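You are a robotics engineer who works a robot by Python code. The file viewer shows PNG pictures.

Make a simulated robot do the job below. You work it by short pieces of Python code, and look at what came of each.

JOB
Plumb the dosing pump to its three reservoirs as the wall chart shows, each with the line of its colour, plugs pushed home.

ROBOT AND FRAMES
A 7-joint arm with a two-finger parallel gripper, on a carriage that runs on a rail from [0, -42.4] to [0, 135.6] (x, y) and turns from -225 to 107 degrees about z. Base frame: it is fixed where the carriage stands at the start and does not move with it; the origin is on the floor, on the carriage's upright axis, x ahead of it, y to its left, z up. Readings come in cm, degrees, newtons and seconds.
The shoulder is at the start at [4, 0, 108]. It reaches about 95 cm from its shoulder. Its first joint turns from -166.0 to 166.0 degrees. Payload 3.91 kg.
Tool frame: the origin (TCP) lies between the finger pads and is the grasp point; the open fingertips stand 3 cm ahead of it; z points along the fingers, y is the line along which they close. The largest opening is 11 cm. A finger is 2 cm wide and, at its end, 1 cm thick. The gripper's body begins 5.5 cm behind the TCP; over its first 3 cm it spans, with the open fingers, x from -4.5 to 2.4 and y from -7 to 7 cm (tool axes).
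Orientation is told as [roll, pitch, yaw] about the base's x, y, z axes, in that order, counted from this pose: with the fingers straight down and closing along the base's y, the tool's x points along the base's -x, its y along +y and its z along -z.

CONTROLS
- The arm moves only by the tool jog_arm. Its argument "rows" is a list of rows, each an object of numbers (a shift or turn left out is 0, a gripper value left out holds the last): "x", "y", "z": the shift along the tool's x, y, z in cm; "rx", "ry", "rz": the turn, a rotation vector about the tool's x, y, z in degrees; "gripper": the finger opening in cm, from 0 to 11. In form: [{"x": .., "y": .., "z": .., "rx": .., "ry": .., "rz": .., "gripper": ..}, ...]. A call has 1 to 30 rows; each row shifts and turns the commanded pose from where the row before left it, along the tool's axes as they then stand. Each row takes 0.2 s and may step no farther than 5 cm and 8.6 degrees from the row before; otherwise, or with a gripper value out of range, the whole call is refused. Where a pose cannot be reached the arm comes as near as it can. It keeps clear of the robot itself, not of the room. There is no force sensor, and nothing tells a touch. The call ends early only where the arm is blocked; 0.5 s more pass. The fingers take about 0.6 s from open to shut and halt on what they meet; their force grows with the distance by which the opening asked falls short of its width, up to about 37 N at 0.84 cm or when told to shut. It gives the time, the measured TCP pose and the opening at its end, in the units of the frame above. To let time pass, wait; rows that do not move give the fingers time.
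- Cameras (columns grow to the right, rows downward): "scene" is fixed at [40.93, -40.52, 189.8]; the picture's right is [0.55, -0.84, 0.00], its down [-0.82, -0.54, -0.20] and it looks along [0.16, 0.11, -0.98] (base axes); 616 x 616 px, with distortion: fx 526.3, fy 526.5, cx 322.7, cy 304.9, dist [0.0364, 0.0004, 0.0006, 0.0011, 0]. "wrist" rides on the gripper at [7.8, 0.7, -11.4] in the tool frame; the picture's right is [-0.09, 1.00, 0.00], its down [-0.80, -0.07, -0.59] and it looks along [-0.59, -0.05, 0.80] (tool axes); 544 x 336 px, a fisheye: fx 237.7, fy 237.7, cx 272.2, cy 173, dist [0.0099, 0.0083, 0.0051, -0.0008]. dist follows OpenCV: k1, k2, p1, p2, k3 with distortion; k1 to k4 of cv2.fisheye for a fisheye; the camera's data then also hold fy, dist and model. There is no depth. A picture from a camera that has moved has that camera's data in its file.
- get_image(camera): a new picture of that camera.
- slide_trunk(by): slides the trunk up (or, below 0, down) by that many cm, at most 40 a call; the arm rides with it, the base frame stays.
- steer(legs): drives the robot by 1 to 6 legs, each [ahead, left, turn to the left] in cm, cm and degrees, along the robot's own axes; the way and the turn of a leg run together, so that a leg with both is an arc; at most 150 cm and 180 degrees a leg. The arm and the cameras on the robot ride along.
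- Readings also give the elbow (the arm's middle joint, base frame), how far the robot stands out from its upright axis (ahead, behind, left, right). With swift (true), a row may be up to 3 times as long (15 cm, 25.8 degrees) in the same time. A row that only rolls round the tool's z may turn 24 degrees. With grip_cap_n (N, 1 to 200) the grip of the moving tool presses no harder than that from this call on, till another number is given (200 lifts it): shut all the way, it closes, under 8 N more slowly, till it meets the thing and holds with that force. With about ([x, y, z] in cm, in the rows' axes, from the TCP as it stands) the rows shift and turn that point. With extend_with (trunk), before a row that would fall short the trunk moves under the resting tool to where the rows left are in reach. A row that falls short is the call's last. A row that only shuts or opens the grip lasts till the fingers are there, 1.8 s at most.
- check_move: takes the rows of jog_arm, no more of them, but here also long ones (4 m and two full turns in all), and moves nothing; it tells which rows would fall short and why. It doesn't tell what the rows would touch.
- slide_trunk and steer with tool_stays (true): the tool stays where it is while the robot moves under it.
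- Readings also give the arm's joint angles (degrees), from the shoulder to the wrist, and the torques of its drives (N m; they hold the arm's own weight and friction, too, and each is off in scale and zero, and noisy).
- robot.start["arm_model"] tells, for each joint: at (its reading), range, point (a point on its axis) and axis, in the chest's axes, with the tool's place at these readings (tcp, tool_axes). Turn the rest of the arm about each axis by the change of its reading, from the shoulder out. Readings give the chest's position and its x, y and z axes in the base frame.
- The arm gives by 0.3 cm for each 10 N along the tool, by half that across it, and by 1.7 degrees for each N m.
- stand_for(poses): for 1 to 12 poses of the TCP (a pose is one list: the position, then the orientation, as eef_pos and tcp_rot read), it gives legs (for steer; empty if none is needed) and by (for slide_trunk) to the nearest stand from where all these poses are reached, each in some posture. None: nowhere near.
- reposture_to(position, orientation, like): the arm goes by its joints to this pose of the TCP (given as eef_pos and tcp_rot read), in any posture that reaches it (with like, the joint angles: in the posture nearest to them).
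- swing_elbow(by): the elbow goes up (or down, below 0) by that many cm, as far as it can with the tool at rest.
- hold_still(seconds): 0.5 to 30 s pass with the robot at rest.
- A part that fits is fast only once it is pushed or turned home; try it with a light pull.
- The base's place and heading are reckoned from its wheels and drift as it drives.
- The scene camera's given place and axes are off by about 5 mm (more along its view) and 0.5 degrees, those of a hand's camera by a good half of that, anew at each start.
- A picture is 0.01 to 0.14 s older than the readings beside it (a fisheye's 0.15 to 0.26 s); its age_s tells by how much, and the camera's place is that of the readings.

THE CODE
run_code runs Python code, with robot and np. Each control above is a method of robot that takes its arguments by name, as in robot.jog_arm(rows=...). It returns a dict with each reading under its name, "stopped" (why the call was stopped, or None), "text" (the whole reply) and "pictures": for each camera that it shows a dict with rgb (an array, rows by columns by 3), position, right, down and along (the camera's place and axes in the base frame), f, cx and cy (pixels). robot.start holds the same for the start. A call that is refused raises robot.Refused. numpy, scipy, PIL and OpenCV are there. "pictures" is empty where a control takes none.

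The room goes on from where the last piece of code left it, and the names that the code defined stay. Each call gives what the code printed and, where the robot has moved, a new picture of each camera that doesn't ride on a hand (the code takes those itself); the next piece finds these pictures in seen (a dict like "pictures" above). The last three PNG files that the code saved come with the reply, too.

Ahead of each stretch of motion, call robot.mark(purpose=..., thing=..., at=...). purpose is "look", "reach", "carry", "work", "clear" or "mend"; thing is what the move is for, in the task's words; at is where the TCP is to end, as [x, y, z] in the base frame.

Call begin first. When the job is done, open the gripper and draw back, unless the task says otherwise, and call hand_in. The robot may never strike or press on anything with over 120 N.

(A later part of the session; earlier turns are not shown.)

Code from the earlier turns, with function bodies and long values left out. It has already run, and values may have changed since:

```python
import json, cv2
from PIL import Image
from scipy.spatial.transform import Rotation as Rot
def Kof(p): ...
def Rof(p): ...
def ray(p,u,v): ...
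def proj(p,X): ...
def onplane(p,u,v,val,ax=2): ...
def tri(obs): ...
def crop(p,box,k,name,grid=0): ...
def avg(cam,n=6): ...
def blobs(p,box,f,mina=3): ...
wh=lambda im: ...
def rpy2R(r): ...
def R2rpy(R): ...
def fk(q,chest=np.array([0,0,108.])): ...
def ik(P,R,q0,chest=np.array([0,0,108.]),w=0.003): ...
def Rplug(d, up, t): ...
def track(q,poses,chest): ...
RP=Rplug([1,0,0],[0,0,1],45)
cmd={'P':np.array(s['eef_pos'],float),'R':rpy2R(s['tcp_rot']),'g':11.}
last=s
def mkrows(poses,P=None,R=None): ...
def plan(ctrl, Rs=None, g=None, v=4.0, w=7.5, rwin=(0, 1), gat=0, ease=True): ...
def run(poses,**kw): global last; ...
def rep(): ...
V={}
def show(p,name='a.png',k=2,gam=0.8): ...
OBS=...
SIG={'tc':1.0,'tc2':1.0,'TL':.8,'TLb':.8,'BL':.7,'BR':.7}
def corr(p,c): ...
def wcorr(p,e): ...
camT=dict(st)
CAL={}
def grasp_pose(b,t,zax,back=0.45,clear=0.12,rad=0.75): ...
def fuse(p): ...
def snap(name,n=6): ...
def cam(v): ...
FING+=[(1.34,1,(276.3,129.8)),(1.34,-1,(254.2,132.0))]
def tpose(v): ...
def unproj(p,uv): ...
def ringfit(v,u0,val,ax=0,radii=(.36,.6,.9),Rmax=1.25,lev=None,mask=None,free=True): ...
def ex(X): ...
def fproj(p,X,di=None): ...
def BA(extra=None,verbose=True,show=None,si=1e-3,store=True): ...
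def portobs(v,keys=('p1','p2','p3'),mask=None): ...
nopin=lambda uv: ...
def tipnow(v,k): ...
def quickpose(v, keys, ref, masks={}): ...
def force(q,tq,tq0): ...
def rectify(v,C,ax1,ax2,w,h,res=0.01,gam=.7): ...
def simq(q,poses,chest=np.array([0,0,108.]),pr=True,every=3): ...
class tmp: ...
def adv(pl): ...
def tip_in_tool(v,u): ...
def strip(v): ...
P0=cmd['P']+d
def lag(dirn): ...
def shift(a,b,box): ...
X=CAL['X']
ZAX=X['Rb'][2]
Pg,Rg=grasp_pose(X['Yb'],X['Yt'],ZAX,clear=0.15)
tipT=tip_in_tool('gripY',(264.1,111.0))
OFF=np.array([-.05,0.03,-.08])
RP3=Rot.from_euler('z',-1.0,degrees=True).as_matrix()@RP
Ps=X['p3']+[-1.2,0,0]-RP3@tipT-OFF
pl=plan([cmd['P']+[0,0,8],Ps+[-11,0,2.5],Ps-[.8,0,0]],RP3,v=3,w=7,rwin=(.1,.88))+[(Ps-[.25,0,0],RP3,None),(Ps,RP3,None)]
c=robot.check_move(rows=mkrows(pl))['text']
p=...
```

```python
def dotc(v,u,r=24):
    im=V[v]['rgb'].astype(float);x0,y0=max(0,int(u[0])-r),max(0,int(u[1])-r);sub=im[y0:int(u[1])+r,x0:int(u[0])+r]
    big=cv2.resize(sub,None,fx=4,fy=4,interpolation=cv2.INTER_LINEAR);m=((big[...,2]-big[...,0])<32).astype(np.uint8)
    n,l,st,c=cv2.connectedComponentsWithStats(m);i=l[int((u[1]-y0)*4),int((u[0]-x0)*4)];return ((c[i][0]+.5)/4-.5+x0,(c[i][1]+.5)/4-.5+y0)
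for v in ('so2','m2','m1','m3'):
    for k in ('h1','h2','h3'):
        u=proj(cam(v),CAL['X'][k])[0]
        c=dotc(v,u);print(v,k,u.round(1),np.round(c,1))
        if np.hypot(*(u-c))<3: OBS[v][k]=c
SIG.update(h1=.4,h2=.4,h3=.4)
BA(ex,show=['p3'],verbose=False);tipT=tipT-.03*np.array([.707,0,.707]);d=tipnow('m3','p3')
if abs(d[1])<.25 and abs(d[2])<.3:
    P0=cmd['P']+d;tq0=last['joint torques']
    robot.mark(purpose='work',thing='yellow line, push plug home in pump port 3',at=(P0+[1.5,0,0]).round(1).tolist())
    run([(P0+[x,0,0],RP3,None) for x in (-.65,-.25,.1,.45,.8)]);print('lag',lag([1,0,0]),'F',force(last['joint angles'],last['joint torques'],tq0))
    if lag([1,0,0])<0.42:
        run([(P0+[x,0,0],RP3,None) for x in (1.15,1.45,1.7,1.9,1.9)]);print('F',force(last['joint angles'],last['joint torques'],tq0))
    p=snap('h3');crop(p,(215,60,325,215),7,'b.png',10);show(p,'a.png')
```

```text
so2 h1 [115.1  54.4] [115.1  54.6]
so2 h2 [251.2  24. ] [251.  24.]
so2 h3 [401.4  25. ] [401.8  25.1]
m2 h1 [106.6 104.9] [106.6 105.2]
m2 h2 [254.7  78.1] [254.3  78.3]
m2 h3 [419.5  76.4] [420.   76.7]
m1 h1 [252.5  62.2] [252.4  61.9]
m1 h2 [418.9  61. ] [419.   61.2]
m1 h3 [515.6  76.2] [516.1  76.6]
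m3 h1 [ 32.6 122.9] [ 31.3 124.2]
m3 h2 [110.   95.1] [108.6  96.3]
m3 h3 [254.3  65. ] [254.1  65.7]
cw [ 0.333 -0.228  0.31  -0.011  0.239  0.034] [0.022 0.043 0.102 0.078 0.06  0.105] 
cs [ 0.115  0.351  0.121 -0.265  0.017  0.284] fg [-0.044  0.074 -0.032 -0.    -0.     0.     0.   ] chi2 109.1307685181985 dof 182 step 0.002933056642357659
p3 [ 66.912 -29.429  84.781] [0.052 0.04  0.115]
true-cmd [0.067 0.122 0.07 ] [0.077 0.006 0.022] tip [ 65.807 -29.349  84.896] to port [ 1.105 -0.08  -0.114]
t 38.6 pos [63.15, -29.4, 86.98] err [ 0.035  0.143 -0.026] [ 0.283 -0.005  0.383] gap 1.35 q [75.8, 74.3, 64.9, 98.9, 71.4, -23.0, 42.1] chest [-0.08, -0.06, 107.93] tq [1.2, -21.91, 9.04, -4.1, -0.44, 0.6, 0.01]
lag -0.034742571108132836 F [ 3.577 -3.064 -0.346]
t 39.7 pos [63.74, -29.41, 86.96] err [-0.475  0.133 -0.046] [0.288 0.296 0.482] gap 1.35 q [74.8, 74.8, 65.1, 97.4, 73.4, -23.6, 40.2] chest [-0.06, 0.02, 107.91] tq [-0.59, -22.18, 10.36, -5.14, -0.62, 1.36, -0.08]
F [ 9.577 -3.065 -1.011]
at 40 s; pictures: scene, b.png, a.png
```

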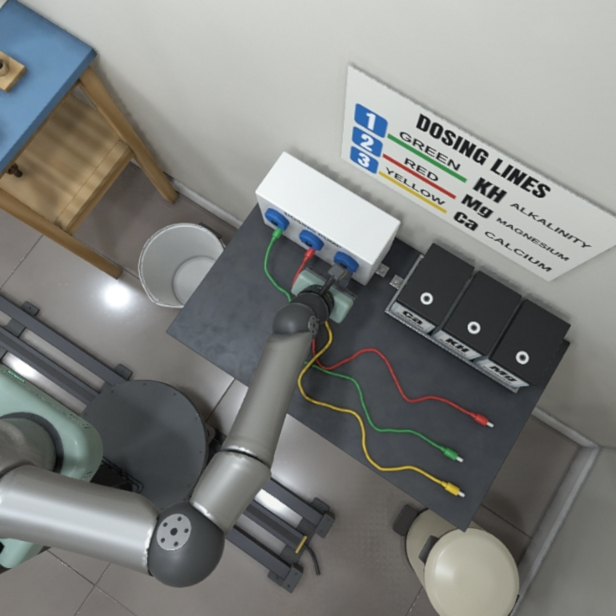

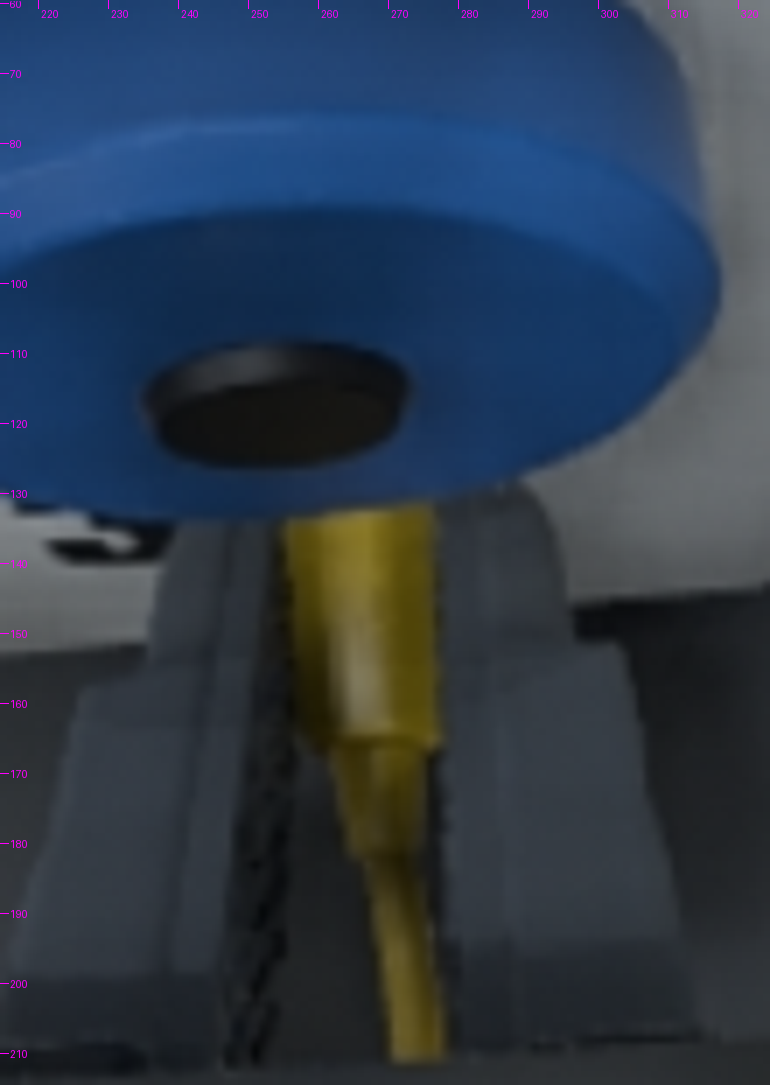

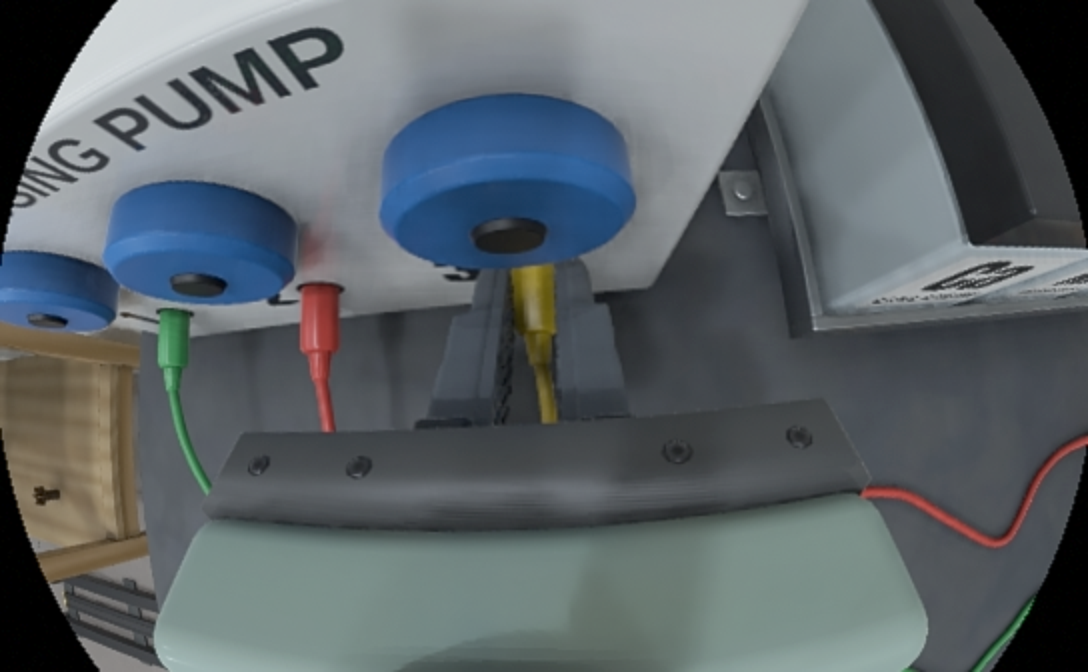

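```python
robot.mark(purpose='work',thing='yellow line, light pull on plug in pump port 3',at=(P0+[1.1,0,0]).round(1).tolist())
run([(P0+[x,0,0],RP3,None) for x in (1.55,1.3,1.08,1.08)]);print('F',force(last['joint angles'],last['joint torques'],tq0))
p=snap('u3')
print('red plug in picture',shift('h3','u3',(140,138,180,196)),'held plug',shift('h3','u3',(256,150,280,186)))
V['scene2']=avg('scene');crop(V['scene2'],(280,230,580,530),4,'a.png',20)
sc=cam('scene2')
# lid height from the Ca tank's front left corner and the rings
for z in (92,93,94,95): print(z,[onplane(sc,*u,z).round(2).tolist() for u in [(426.3,298),(473.6,327.3),(522,357.2)]])
crop(V['m3'],(330,0,544,160),6,'b.png',10)
```

```text
t 40.6 pos [63.7, -29.4, 86.91] err [ 0.305  0.143 -0.096] [ 0.133 -0.502  0.442] gap 1.35 q [75.4, 75.2, 65.5, 98.1, 70.7, -23.3, 42.1] chest [0.03, 0.01, 107.94] tq [3.22, -20.07, 6.15, -1.23, 0.17, -0.6, -0.06]
F [-7.015 -1.219 -1.275]
red plug in picture (array([-0.19,  0.05], dtype=float32), 0.984) held plug (array([-0.03, -0.09], dtype=float32), 0.997)
92 [[68.4, -46.13, 92.0], [68.37, -56.37, 92.0], [68.34, -66.54, 92.0]]
93 [[68.12, -46.08, 93.0], [68.09, -56.21, 93.0], [68.06, -66.28, 93.0]]
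94 [[67.83, -46.02, 94.0], [67.8, -56.05, 94.0], [67.78, -66.01, 94.0]]
95 [[67.55, -45.97, 95.0], [67.52, -55.89, 95.0], [67.49, -65.75, 95.0]]
at 41 s; pictures: scene, a.png, b.png
```

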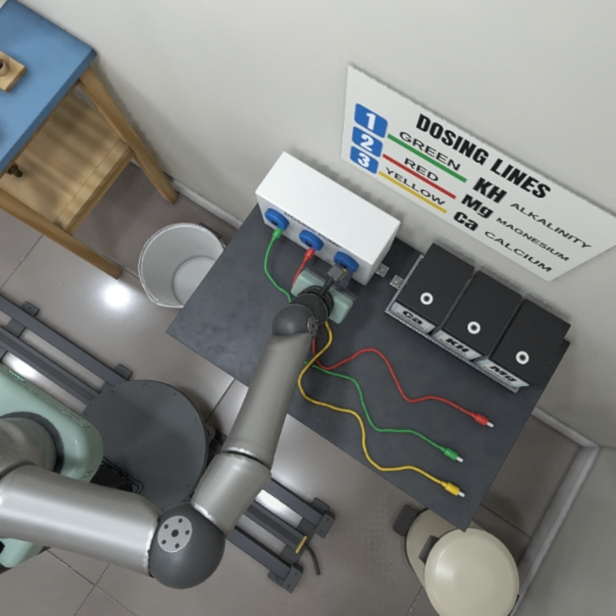

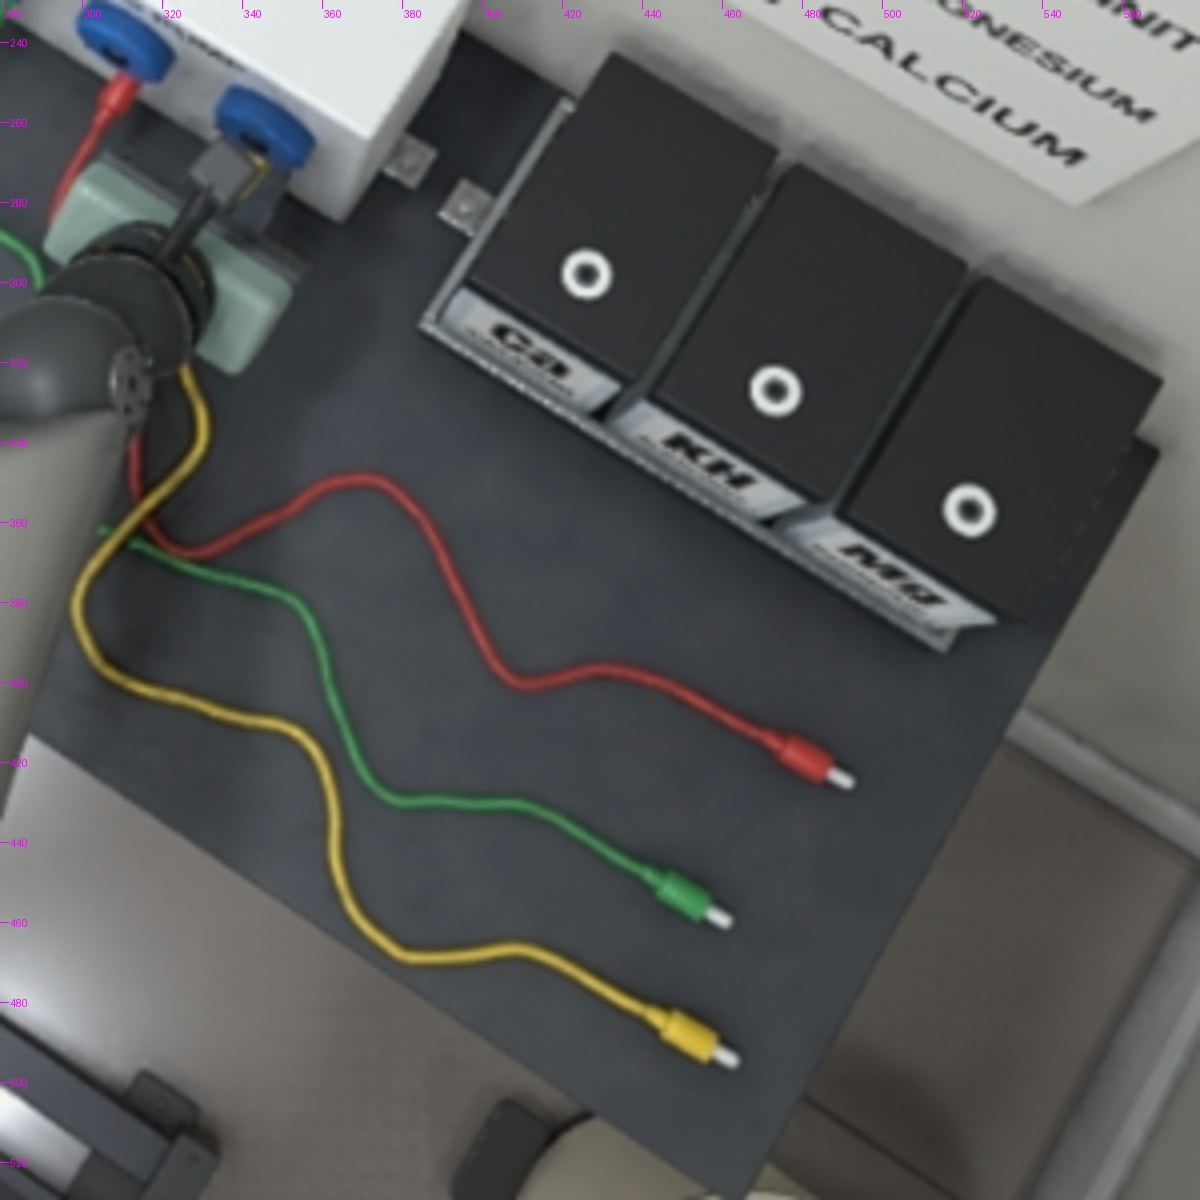

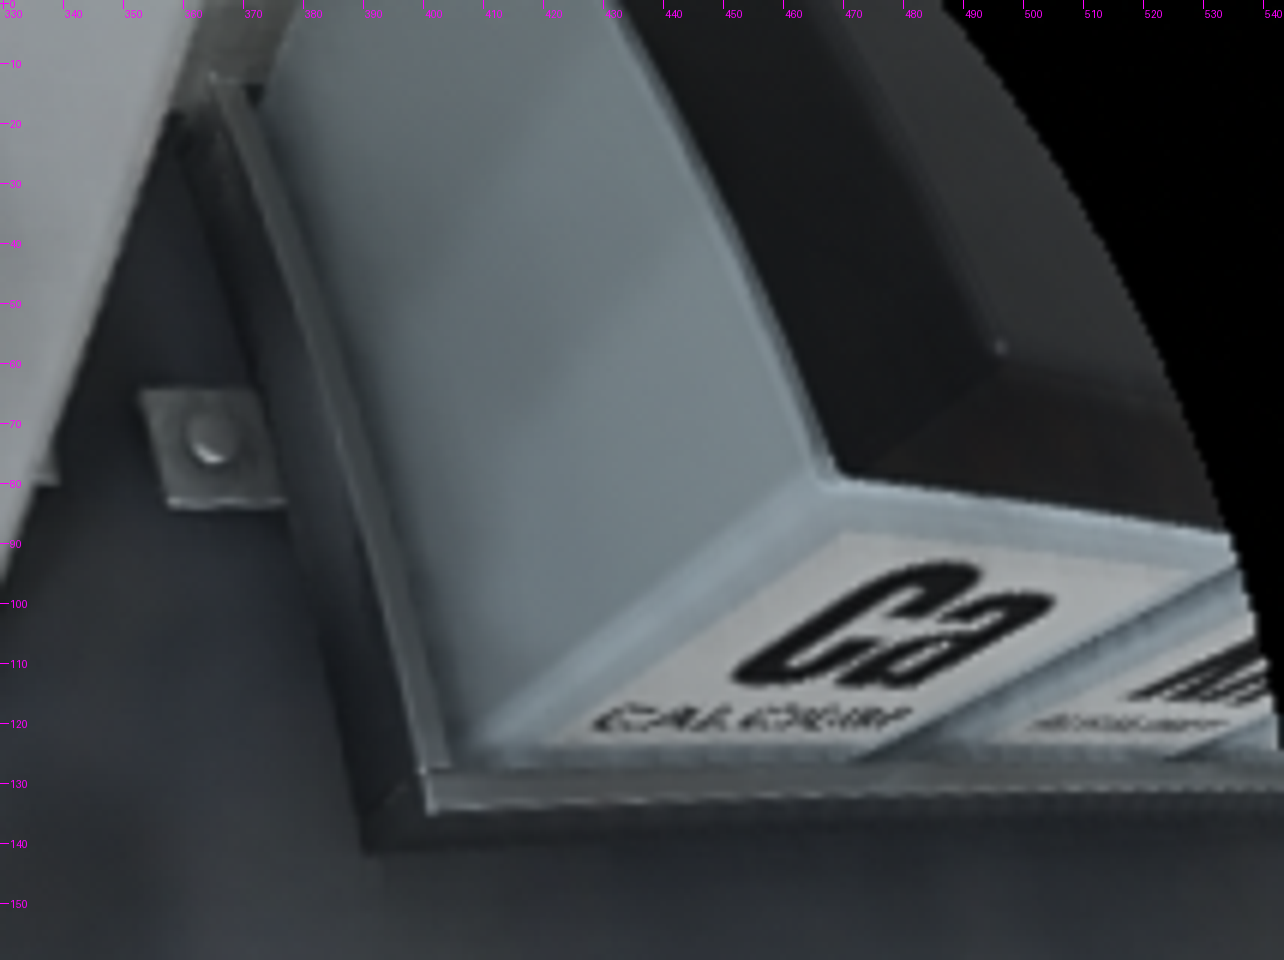

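```python
print('lid corner',tri([(cam('m3'),496.3,58),(sc,396.8,298.5)]))
print('wall',onplane(sc,583,447,0),onplane(sc,520,580,0),'back wall',onplane(sc,535,418,0))
def plugs_scene(v):
    p=V[v];im=p['rgb'].astype(float);out={}
    r,g,b=im[...,0],im[...,1],im[...,2]
    for nm,m in dict(Y=(r>110)&(g>95)&(r-b>55)&(r-g<60),G=(g-r>35)&(g-b>20),R=(r-g>55)&(r-b>55)&(g<110)).items():
        m=m.astype(np.uint8);m[:375]=0;m[:,:400]=0;m[530:]=0
        dt=cv2.distanceTransform(m,cv2.DIST_L2,5)
        if dt.max()<3: continue
        o=cv2.morphologyEx(m,cv2.MORPH_OPEN,cv2.getStructuringElement(cv2.MORPH_ELLIPSE,(6,6) if 0 else (7,7)))
        ys,xs=np.nonzero(o)
        if len(xs)==0: continue
        c=np.array([xs.mean(),ys.mean()]);wm=(im.min(2)>135);ys,xs=np.nonzero(wm);k=np.hypot(xs-c[0],ys-c[1])<14.5;w=np.array([xs[k].mean(),ys[k].mean()])
        B=onplane(cam(v),*c,ZAX);W=onplane(cam(v),*w,ZAX);out[nm]=(B,W);print(nm,c.round(1),w.round(1),B,'dir',np.degrees(np.arctan2(*(W-B)[1::-1])).round(1))
    return out
ZAX=CAL['X']['Rb'][2];PL=plugs_scene('scene2')
PORT=dict(Ca=np.array([68.1,-46.1,93.]),KH=np.array([68.1,-56.2,93.]),Mg=np.array([68.1,-66.3,93.]))
def RVaz(a): return Rplug([0,0,-1],[-np.cos(np.radians(a)),-np.sin(np.radians(a)),0],45)
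def trial(cy,cz,az,pr=False):
  with tmp():
    q=last['joint angles'];ch=np.array([0,0,108.]);Q=[]
    def go(pl,ch,nm):
        nonlocal q
        me=0
        for P,R,_ in pl:
            q,e=ik(P,R,np.array(q,float),ch,w=.002);me=max(me,e);Q.append(q)
        adv(pl);print('  ',nm,q.round(0),round(me,2),fk(q,ch)[2][3].round(0))
    Py,Ry=grasp_pose(*PL['Y'],ZAX)
    go(plan([cmd['P']-8*RP[:,2],Py+[0,-cy,10+108-cz]],Ry,rwin=(.15,1)),ch,'turn')
    ch=np.array([0,cy,cz]);cmd['P']=cmd['P']+[0,cy,cz-108]
    for c,k in (('Y','Ca'),('G','KH'),('R','Mg')):
        Pg,Rg=grasp_pose(*PL[c],ZAX);RV=RVaz(az)
        if c=='Y': go(plan([Pg],Rg),ch,c)
        else: go(plan([cmd['P']-9*cmd['R'][:,2],Pg+[0,0,14],Pg],Rg,rwin=(.1,.8)),ch,c)
        Pv=PORT[k]-RV@tipT
        go(plan([cmd['P']+[0,0,18],Pv+[-4,0,12],Pv],RV,rwin=(.12,.85)),ch,k)
for a in [(-38,108,45),(-30,108,30),(-38,108,20)]:
    print(a);trial(*a)
```

```text
lid corner (array([ 64.926, -41.52 ,  93.28 ]), [0.05, 0.05])
wall [  78.485 -122.924    0.   ] [  29.596 -124.885    0.   ] back wall [  78.141 -104.71     0.   ]
Y [451.5 488.5] [460.8 493.9] [ 41.435 -70.328  80.585] dir -86.7
G [449.8 453.2] [459.3 459.1] [ 47.016 -66.733  80.585] dir -88.4
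R [480.2 418.8] [489.6 424.1] [ 56.112 -68.494  80.585] dir -86.4
(-38, 108, 45)
   turn [  83.   72.   78.  127.   64. -100.  131.] 0.0 [ 12. -36. 119.]
   Y [ 79.  81.  66. 124.  52. -97. 137.] 0.0 [ 15. -74. 113.]
   Ca [ 64. 101. 107.  94.  94. -65. 161.] 0.0 [ 24. -70. 102.]
   G [ 67.  80.  66. 116.  59. -98. 140.] 0.0 [ 22. -71. 113.]
   KH [ 68. 100. 109.  83. 102. -69. 146.] 0.0 [ 21. -71. 102.]
   R [ 59.  82.  67.  98.  58. -94. 130.] 0.0 [ 26. -69. 112.]
   Mg [ 68.  99. 111.  67. 107. -75. 130.] 0.0 [ 22. -72. 104.]
(-30, 108, 30)
   turn [ 88.  71.  76. 120.  60. -91. 121.] 0.0 [  9. -36. 119.]
   Y [ 85.  80.  66. 117.  49. -89. 127.] 0.0 [ 11. -67. 113.]
   Ca [ 72.  92.  98.  95.  95. -53. 172.] 0.0 [ 19. -65. 107.]
   G [ 71.  75.  60. 111.  59. -86. 134.] 0.0 [ 19. -64. 116.]
   KH [ 75.  93.  99.  83. 105. -57. 154.] 0.0 [ 18. -66. 107.]
   R [ 62.  78.  60.  92.  61. -82. 124.] 0.0 [ 25. -62. 114.]
   Mg [ 72.  93. 102.  64. 111. -65. 136.] 0.0 [ 19. -65. 107.]
(-38, 108, 20)
   turn [  83.   72.   78.  127.   64. -100.  131.] 0.0 [ 12. -36. 119.]
   Y [ 79.  81.  66. 124.  52. -97. 137.] 0.0 [ 15. -74. 113.]
   Ca [ 53. 118. 130.  96.  64. -84. 172.] 6.72 [ 27. -64.  92.]
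   G [  72.   93.   76.  116.   48. -110.  131.] 6.7 [ 19. -73. 105.]
   KH [ 61. 118. 129.  95.  65. -82. 172.] 2.1 [ 23. -67.  92.]
   R [  64.   98.   82.   98.   42. -107.  118.] 1.93 [ 24. -70. 102.]
   Mg [ 64. 117. 134.  86.  67. -83. 162.] 0.0 [ 22. -68.  93.]
at 41 s; pictures: none, as the robot has not moved
```

```python
robot.mark(purpose='clear',thing='yellow line, plug in pump port 3',at=(cmd['P']-3*RP[:,2]).round(1).tolist())
run([(P0+[1.35,0,0],RP3,2.8),(P0+[1.35,0,0],RP3,2.8)]+[(P0+[1.35,0,0]-a*RP3[:,2],RP3,None) for a in (1.,3.)])
Pg,Rg=grasp_pose(*PL['Y'],ZAX,clear=.15);CY=-37.
robot.mark(purpose='reach',thing='yellow line, reservoir-end plug',at=Pg.round(1).tolist())
pl=plan([cmd['P']-7*RP[:,2],Pg+[0,-CY,10]],Rg,v=3.5,w=8,rwin=(.05,1));simq(last['joint angles'],pl,every=4)
c=robot.check_move(rows=mkrows(pl))['text'];print(c)
if c.startswith('every'):
    run(pl);before=last
    last=robot.steer(legs=[[0,CY,0]]);print(last['text'])
    dP=np.array(last['eef_pos'])-np.array(before['eef_pos']);print(dP,np.array(last['chest position'])-before['chest position'])
    cmd['P']=cmd['P']+np.array(last['chest position'])-before['chest position'];rep()
    p=snap('preY2');show(p,'a.png')
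```

```text
t 41.9 pos [61.54, -29.62, 88.81] err [-0.004 -0.114 -0.317] [-0.071  0.001 -0.171] gap 2.87 q [78.7, 72.1, 66.4, 102.5, 71.2, -23.9, 43.4] chest [0.02, 0.01, 107.94] tq [0.45, -20.94, 8.57, -2.52, -0.03, 0.74, -0.11]
0 [ 80.  71.  68. 105.  71. -25.  46.] 0.0 [ 14. -35. 119.]
4 [ 85.  72.  76. 119.  51. -55.  85.] 0.0 [ 11. -36. 119.]
8 [ 84.  70.  77. 126.  55. -80. 111.] 0.0 [ 11. -35. 120.]
12 [ 83.  70.  77. 126.  64. -97. 131.] 0.0 [ 12. -35. 120.]
every row is in reach
t 44.8 pos [41.02, -31.33, 92.75] err [-0.308  0.137 -0.065] [-0.18  -0.364  0.287] gap 2.87 q [83.5, 70.5, 77.4, 127.0, 63.3, -97.5, 130.9] chest [-0.01, 0.01, 107.9] tq [0.2, -17.17, 7.48, -1.72, -0.54, -0.53, -0.1]
time: 47.3
eef_pos: [41.08, -69.02, 92.61]
tcp_rot: [-0.4, 45.2, 93.1]
finger_gap: 2.87
joint angles: [83.4, 70.5, 77.4, 126.9, 63.4, -97.4, 130.7]
joint torques: [0.43, -17.8, 7.5, -1.37, -0.54, -0.63, -0.01]
elbow: [11.63, -73.11, 119.93]
trunk travel left (down, up): [-52.4, 6.6]
robot x, y, heading: [0.35, -37.49, -0.2]
stands out: [46.6, 20.9, 194.2, 43.7]
chest position: [-0.06, -37.6, 107.96]
chest axes: [[1.0, -0.0041, -0.0001], [0.0041, 1.0, 0.0], [0.0001, 0.0, 1.0]]
[  0.06 -37.69  -0.14] [ -0.05 -37.61   0.06]
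t 47.3 pos [41.08, -69.02, 92.61] err [-0.198  0.057 -0.265] [-0.184 -0.293  0.116] gap 2.87 q [83.4, 70.5, 77.4, 126.9, 63.4, -97.4, 130.7] chest [-0.06, -37.6, 107.96] tq [0.43, -17.8, 7.5, -1.37, -0.54, -0.63, -0.01]
at 47 s; pictures: scene, a.png
```

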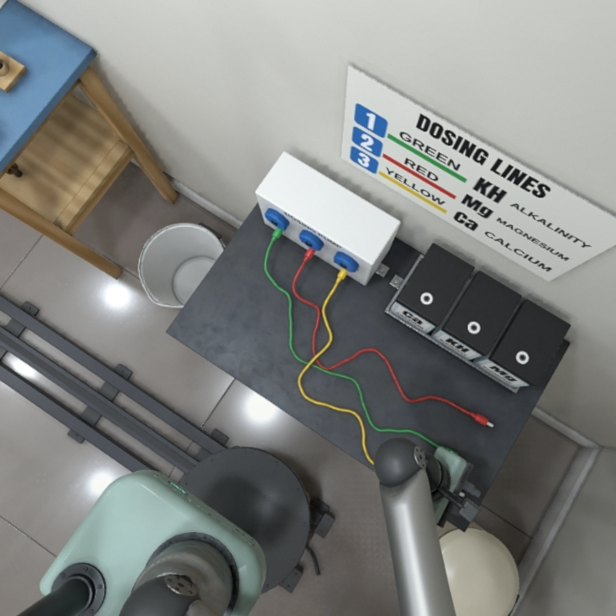

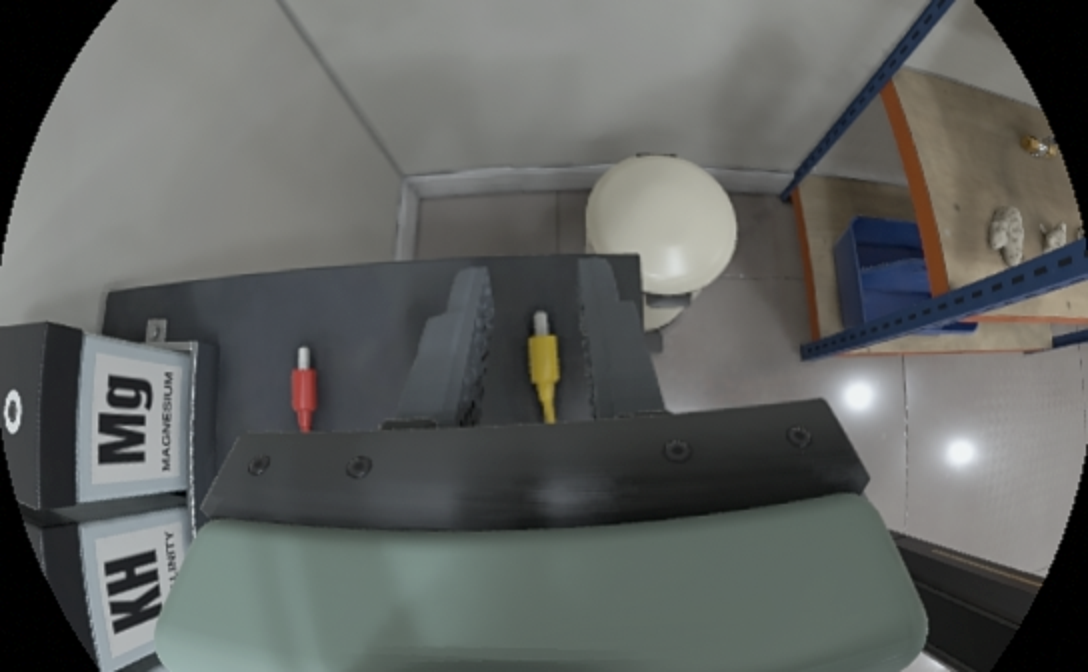

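```python
c=cam('preY2')
print('post foot',onplane(c,402,176,0),'far post',onplane(c,391,100,0))
for v,u in (('mid',(103,182)),): print(onplane(cam(v),*u,0))
F0=onplane(c,402,176,0);print(proj(c,[F0+[0,0,z] for z in (0,40,80,100,120)]))
crop(V['preY2'],(245,140,295,215),12,'a.png',10);crop(V['preY2'],(0,150,170,260),7,'b.png',10)
print(proj(c,[PL['Y'][0],PL['R'][0],PORT['Mg']+[0,0,.3]]))
```

```text
post foot [-16.014 -80.619  -0.   ] far post [ -15.234 -120.296    0.   ]
[-15.85  -78.765   0.   ]
[[402.    176.   ]
 [453.014 159.275]
 [558.413 120.43 ]
 [651.694  81.462]
 [-44.106 268.337]]
[[272.332 176.053]
 [151.443 192.329]
 [  5.157 199.993]]
at 47 s; pictures: a.png, b.png
```

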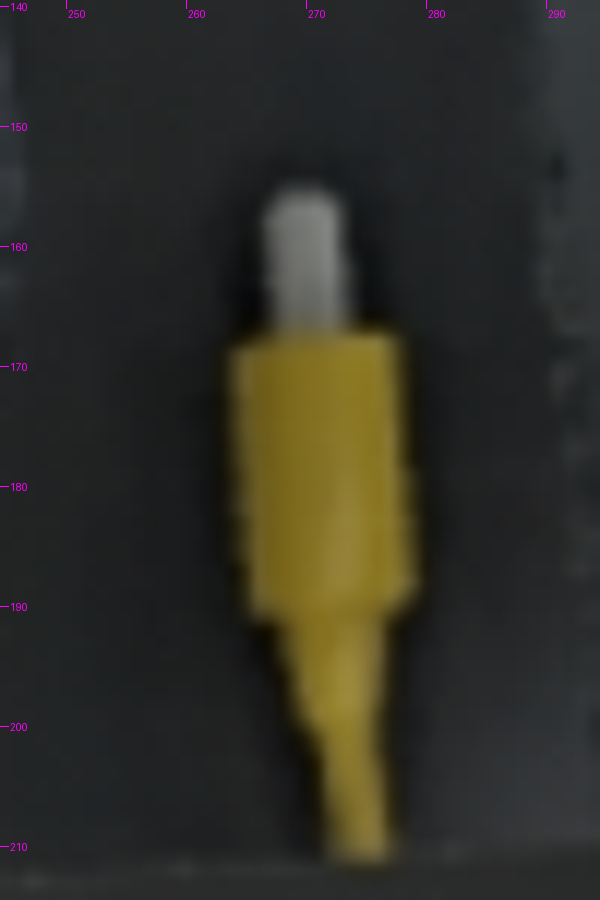

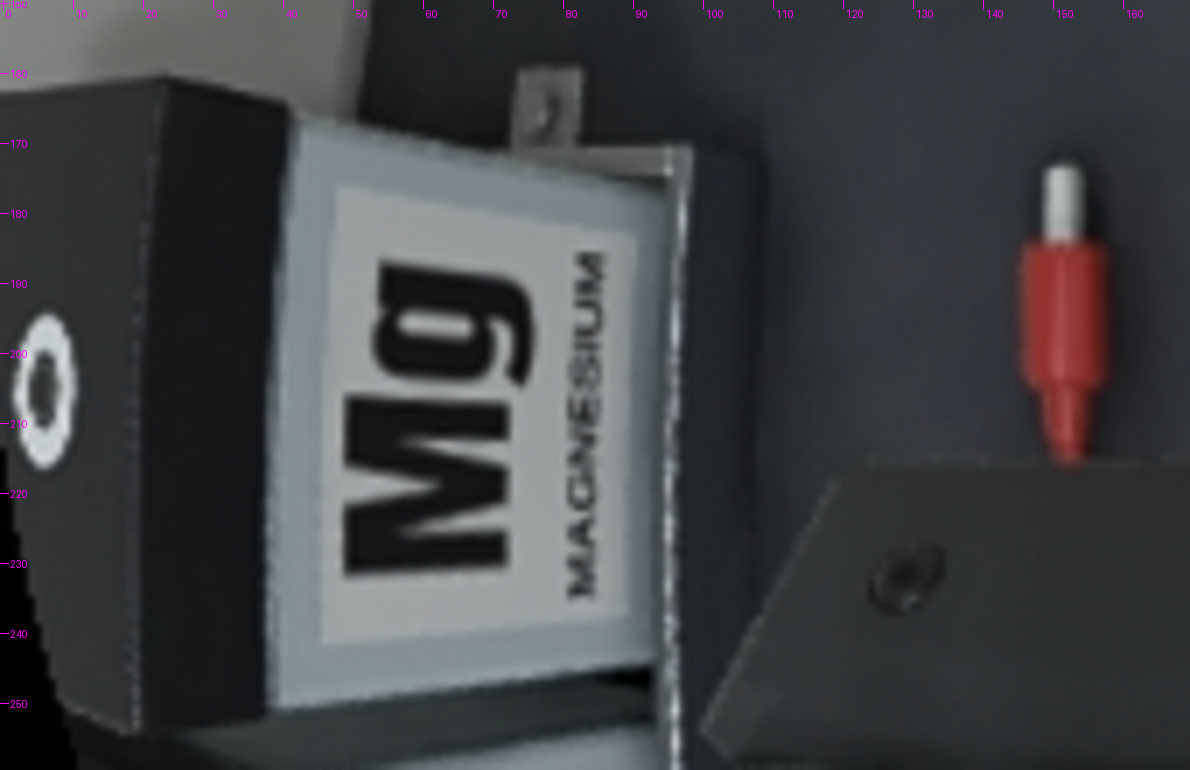

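```python
PRE=set(V)-{'preY2'};CAL['D']=np.zeros(3)
def drift(p,D):
    q=dict(p);Rz=Rot.from_euler('z',D[2],degrees=True).as_matrix();o=np.array([0,-37.6,0]);q['position']=o+Rz@(p['position']-o)+[D[0],D[1],0];q['right'],q['down'],q['along']=(Rz@Rof(p)).T;return q
def camx(v,cw,cs,e,D):
    p=corr(V[v],cs) if v.startswith('scene') else wcorr(corr(V[v],cw),e)
    return drift(p,D) if (v in PRE or v.startswith('scene')) else p
def cam(v): return camx(v,CAL['cw'],CAL['cs'],CAL['E'].get(v,np.zeros(6)),CAL['D'])
def BA(extra=None,verbose=(),show=None):
    names=sorted({k for o in OBS.values() for k in o if sum(k in oo for oo in OBS.values())>=2})
    views=[v for v in OBS if not v.startswith('scene')]
    X0=np.array([CAL['X'][k] if k in CAL['X'] else tri([(cam(v),*OBS[v][k]) for v in OBS if k in OBS[v]])[0] for k in names])
    def unpack(x): return x[:6],x[6:12],x[12:18],x[18:18+6*len(views)].reshape(-1,6),dict(zip(names,x[18+6*len(views):].reshape(-1,3)))
    def f(x,pr=()):
        cw,cs,fg,E,X=unpack(x);D=fg[3:];r=[cw[:3]/.3,cw[3:]/.35,cs[:3]/.6,cs[3:]/.5,fg/np.array([.1,.1,.1,.3,.7,.3]),(E[:,:3]/.08).ravel(),(E[:,3:]/.07).ravel()]
        for v in OBS:
            p=camx(v,cw,cs,None if v.startswith('scene') else E[views.index(v)],D)
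            ks=[k for k in OBS[v] if k in X]
            if not ks: continue
            d=fproj(p,np.array([X[k] for k in ks]))-np.array([OBS[v][k] for k in ks])
            if v in pr: print(v,'' if v.startswith('scene') else E[views.index(v)],{k:tuple(np.round(dd,1).tolist()) for k,dd in zip(ks,d)})
            r.append((d/np.array([SIG.get(k,.3) for k in ks])[:,None]).ravel())
        d=fproj(corr(camT,cw),np.array([[1+fg[0],sg*(g/2+fg[1]),3+fg[2]] for g,sg,_ in FING]))-np.array([u for _,_,u in FING]);r.append(d.ravel()/.5)
        if extra: r.append(np.array(extra(X)))
        return np.concatenate(r)
    x=np.r_[CAL['cw'],CAL['cs'],CAL['fg'][:3],CAL['D'],np.array([CAL['E'].get(v,np.zeros(6)) for v in views]).ravel(),X0.ravel()]
    for it in range(4):
        r0=f(x);J=np.array([(f(x+1e-5*e)-r0)/1e-5 for e in np.eye(len(x))]).T
        w=np.ones(len(r0)) if it<2 else (1+(r0/2.5)**2)**-.25
        dx=np.linalg.lstsq(J*w[:,None],-r0*w,rcond=None)[0];x=x+dx
    cw,cs,fg,E,X=unpack(x);C=np.linalg.inv((J*w[:,None]).T@(J*w[:,None]));S=unpack(np.sqrt(np.diag(C)))
    CAL.update(cw=cw,cs=cs,fg=fg,D=fg[3:],X=X);CAL['E'].update(dict(zip(views,E)))
    print('cw',cw,'drift',fg[3:],'chi2',(f(x,verbose)**2).sum().round(1),'dof',len(r0)-len(x),'step',abs(dx).max().round(3))
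    for k in (show or []): print(k,X[k],S[4][k])
OBS['scene2']=dict(Ybq=(451.6,488.4),Ytq=(463.5,495.3),Rbq=(480.3,418.9),Rtq=(492.7,425.8))
for k,u in dict(Ca=(426.3,298),KH=(473.6,327.3),Mg=(522,357.2)).items(): OBS['scene2'][k]=ringfit('scene2',u,93.3,ax=2,radii=(.55,1.15),Rmax=1.9)
OBS['preY2']=dict(Ybq=(271.4,179.2),Ytq=(269.6,155.0),Rbq=(151.7,194.5),Rtq=(151.6,172.8),tc2=(319.3,126.8))
OBS['preY2']['Mg']=ringfit('preY2',(5.8,205.2),93.3,ax=2,radii=(.55,1.15),Rmax=1.7,mask=lambda uv:uv[:,0]>0)
SIG.update(Ca=.15,KH=.15,Mg=.15)
def ex2(X): return ex(X)+[(X[k][2]-X['Rb'][2])/(.04 if k[1]=='b' else .08) for k in X if k.endswith('q')]+[(X[k][2]-X['Mg'][2])/.01 for k in ('Ca','KH') if k in X and 'Mg' in X]
BA(ex2,verbose=('scene2','preY2'),show=['Ybq','Ytq','Rbq','Mg']);X=CAL['X'];ZAX=X['Rb'][2]
OFF=tpose('preY2')[0]-cmd['P'];print(OFF)
Pg,Rg=grasp_pose(X['Ybq'],X['Ytq'],ZAX,clear=.15);print(Pg,R2rpy(Rg))
run(plan([Pg-OFF*.7+[0,0,2.]],Rg,v=2.5));p=snap('nearY2');show(p,'a.png');crop(p,(215,90,325,215),8,'b.png',10);crop(p,(95,135,145,215),10,'c.png',10)
print({k:proj(cam('nearY2'),X[k])[0].round(1).tolist() for k in ('Ybq','Ytq','Rbq','Rtq','tc2')})
```

```text
scene2 [426.17 298.08] [ 67.999 -46.057  93.3  ] blur,radii [0.935 0.551 1.128] rms 4.8
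scene2 [473.41 327.17] [ 67.996 -56.129  93.3  ] blur,radii [0.915 0.544 1.137] rms 5.2
scene2 [521.94 357.06] [ 67.982 -66.185  93.3  ] blur,radii [0.924 0.545 1.14 ] rms 5.6
preY2 [  5.82 205.31] [ 67.837 -65.769  93.3  ] blur,radii [0.497 0.574 1.124] rms 9.3
scene2  {'Ybq': (-0.1, -0.2), 'Ytq': (0.3, -0.0), 'Rbq': (0.1, 0.2), 'Rtq': (-0.1, 0.1), 'Mg': (-0.0, -0.0)}
preY2 [ 0.002 -0.002  0.052  0.012 -0.016 -0.01 ] {'Ybq': (0.1, -0.1), 'Ytq': (0.1, 0.1), 'Rbq': (-0.1, 0.1), 'Rtq': (-0.1, -0.0), 'tc2': (-0.4, -0.1), 'Mg': (-0.0, -0.0)}
cw [ 0.33  -0.237  0.285 -0.03   0.239  0.055] drift [-0.035  0.147  0.194] chi2 106.3 dof 193 step 0.018
Ybq [ 41.541 -70.006  80.58 ] [0.086 0.095 0.123]
Ytq [ 41.726 -72.664  80.575] [0.087 0.099 0.141]
Rbq [ 56.147 -68.225  80.567] [0.103 0.101 0.123]
Mg [ 68.047 -65.781  93.296] [0.118 0.108 0.132]
[-0.232  0.04  -0.112]
[ 41.411 -68.147  82.806] [ 0.    45.    93.987]
t 48.8 pos [41.4, -68.16, 84.66] err [-0.174  0.015 -0.224] [-0.086 -0.218 -0.075] gap 2.87 q [78.6, 77.2, 67.3, 125.4, 54.8, -96.2, 136.7] chest [-0.08, -37.65, 107.93] tq [0.84, -18.72, 7.58, 0.05, -0.51, -0.5, -0.1]
{'Ybq': [269.4, 154.5], 'Ytq': [267.3, 121.5], 'Rbq': [110.6, 177.9], 'Rtq': [112.3, 149.4], 'tc2': [334.2, 87.9]}
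at 49 s; pictures: scene, a.png, b.png, c.png
```

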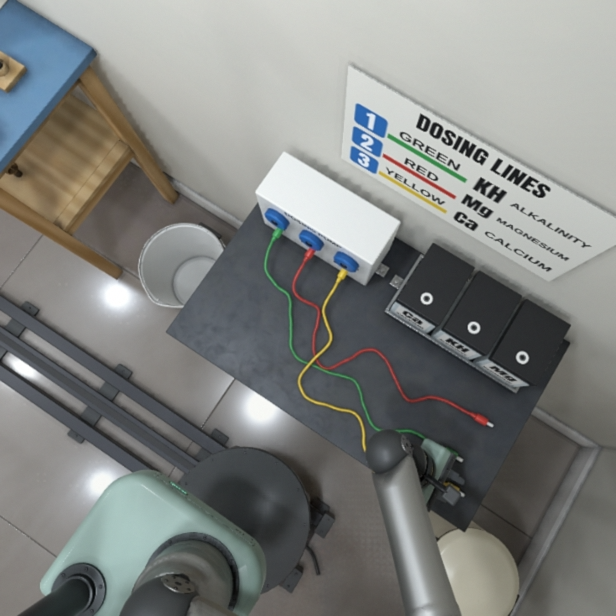

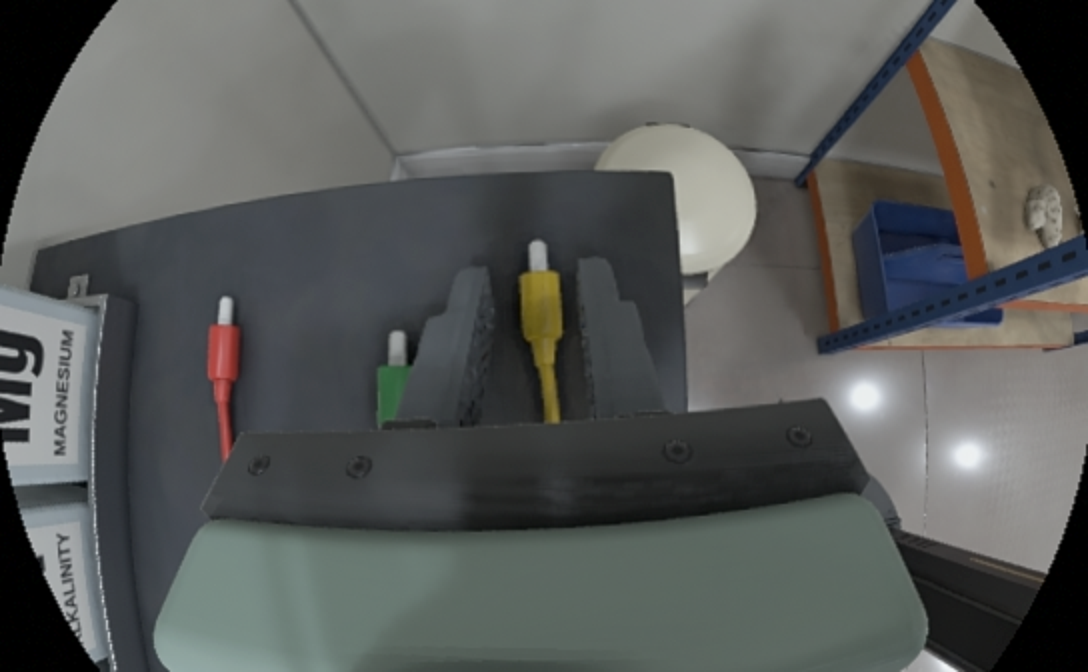

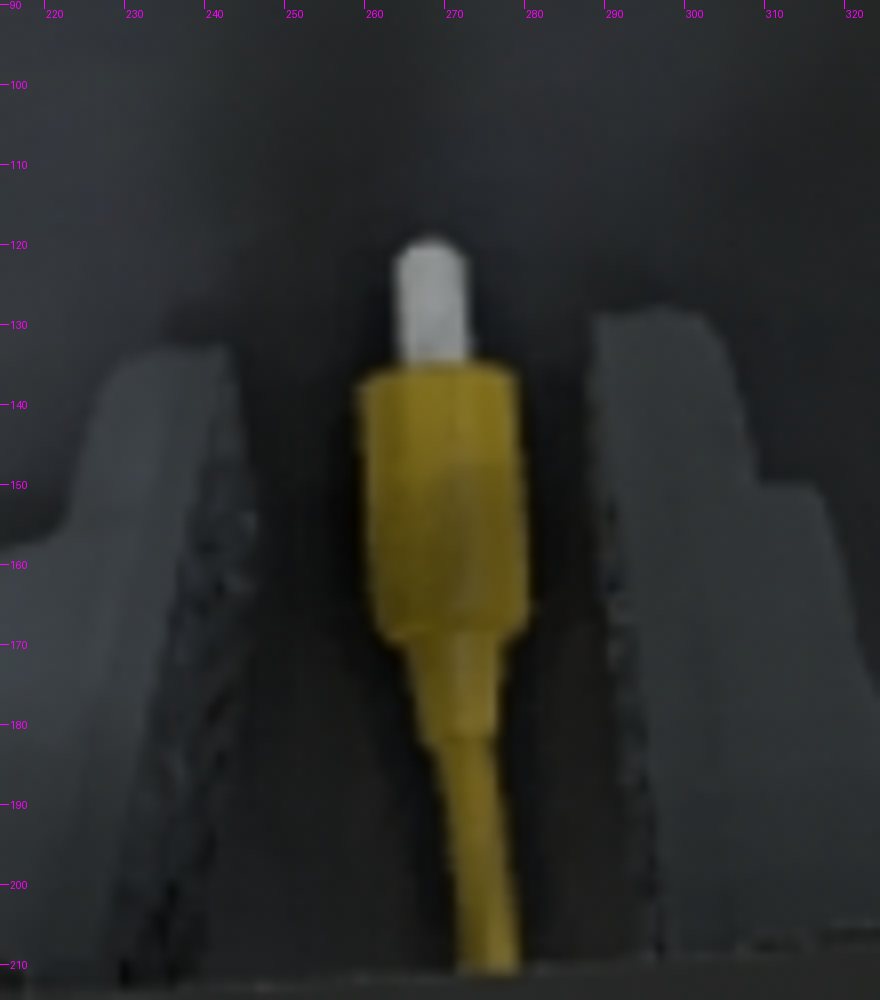

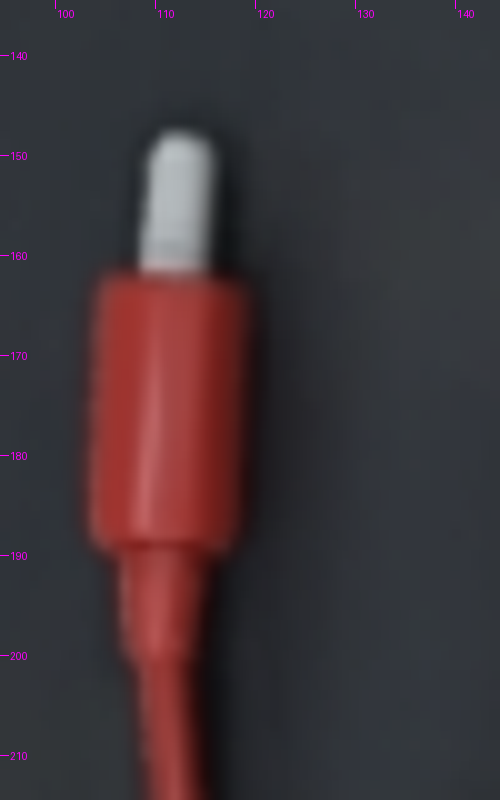

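```python
OBS['nearY2']=dict(Ytq=(268.2,119.3),Ybq=(270.1,152.2),Rtq=(112.6,147.5),Rbq=(111.3,175.9),tc2=(335.8,85.8))
BA(ex2,verbose=('nearY2',),show=['Ybq','Ytq','Rbq','Mg']);X=CAL['X'];ZAX=X['Rb'][2]
OFF=tpose('nearY2')[0]-cmd['P'];print(OFF);OFF[2]*=.8
Pg,Rg=grasp_pose(X['Ybq'],X['Ytq'],ZAX,clear=0.15)
run([(Pg-OFF+[0,0,1.1],Rg,None),(Pg-OFF+[0,0,.3],Rg,None),(Pg-OFF,Rg,None),(Pg-OFF,Rg,None),(Pg-OFF,Rg,0.)])
p=snap('gripY2');crop(p,(215,80,325,215),8,'b.png',10);crop(p,(80,130,130,210),10,'c.png',10);print(p['T']-cmd['P'])
print({k:proj(cam('gripY2'),X[k])[0].round(1).tolist() for k in ('Rbq','Rtq','tc2')});crop(p,(325,55,365,95),10,'a.png',10)
```

```text
nearY2 [ 0.031  0.081 -0.018  0.007 -0.001  0.011] {'Ytq': (-0.0, 0.0), 'Ybq': (0.0, 0.0), 'Rtq': (0.1, 0.0), 'Rbq': (-0.1, 0.0), 'tc2': (-0.3, 0.0)}
cw [ 0.33  -0.233  0.289 -0.023  0.239  0.056] drift [-0.061  0.053  0.195] chi2 109.9 dof 203 step 0.018
Ybq [ 41.516 -70.094  80.584] [0.061 0.075 0.122]
Ytq [ 41.69  -72.75   80.579] [0.062 0.081 0.139]
Rbq [ 56.107 -68.317  80.565] [0.085 0.08  0.121]
Mg [ 68.013 -65.867  93.303] [0.105 0.094 0.13 ]
[-0.119  0.06  -0.248]
t 50.1 pos [41.35, -68.36, 82.81] err [-0.163 -0.066 -0.198] [-0.186 -0.224  0.168] gap 1.34 q [78.3, 79.2, 65.2, 124.5, 52.2, -95.9, 137.3] chest [-0.07, -37.7, 107.95] tq [0.74, -18.54, 7.66, 0.02, -0.42, -0.53, -0.07]
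[-0.205 -0.065 -0.163]
{'Rbq': [96.7, 175.9], 'Rtq': [98.6, 145.5], 'tc2': [337.8, 77.7]}
at 50 s; pictures: scene, b.png, c.png, a.png
```

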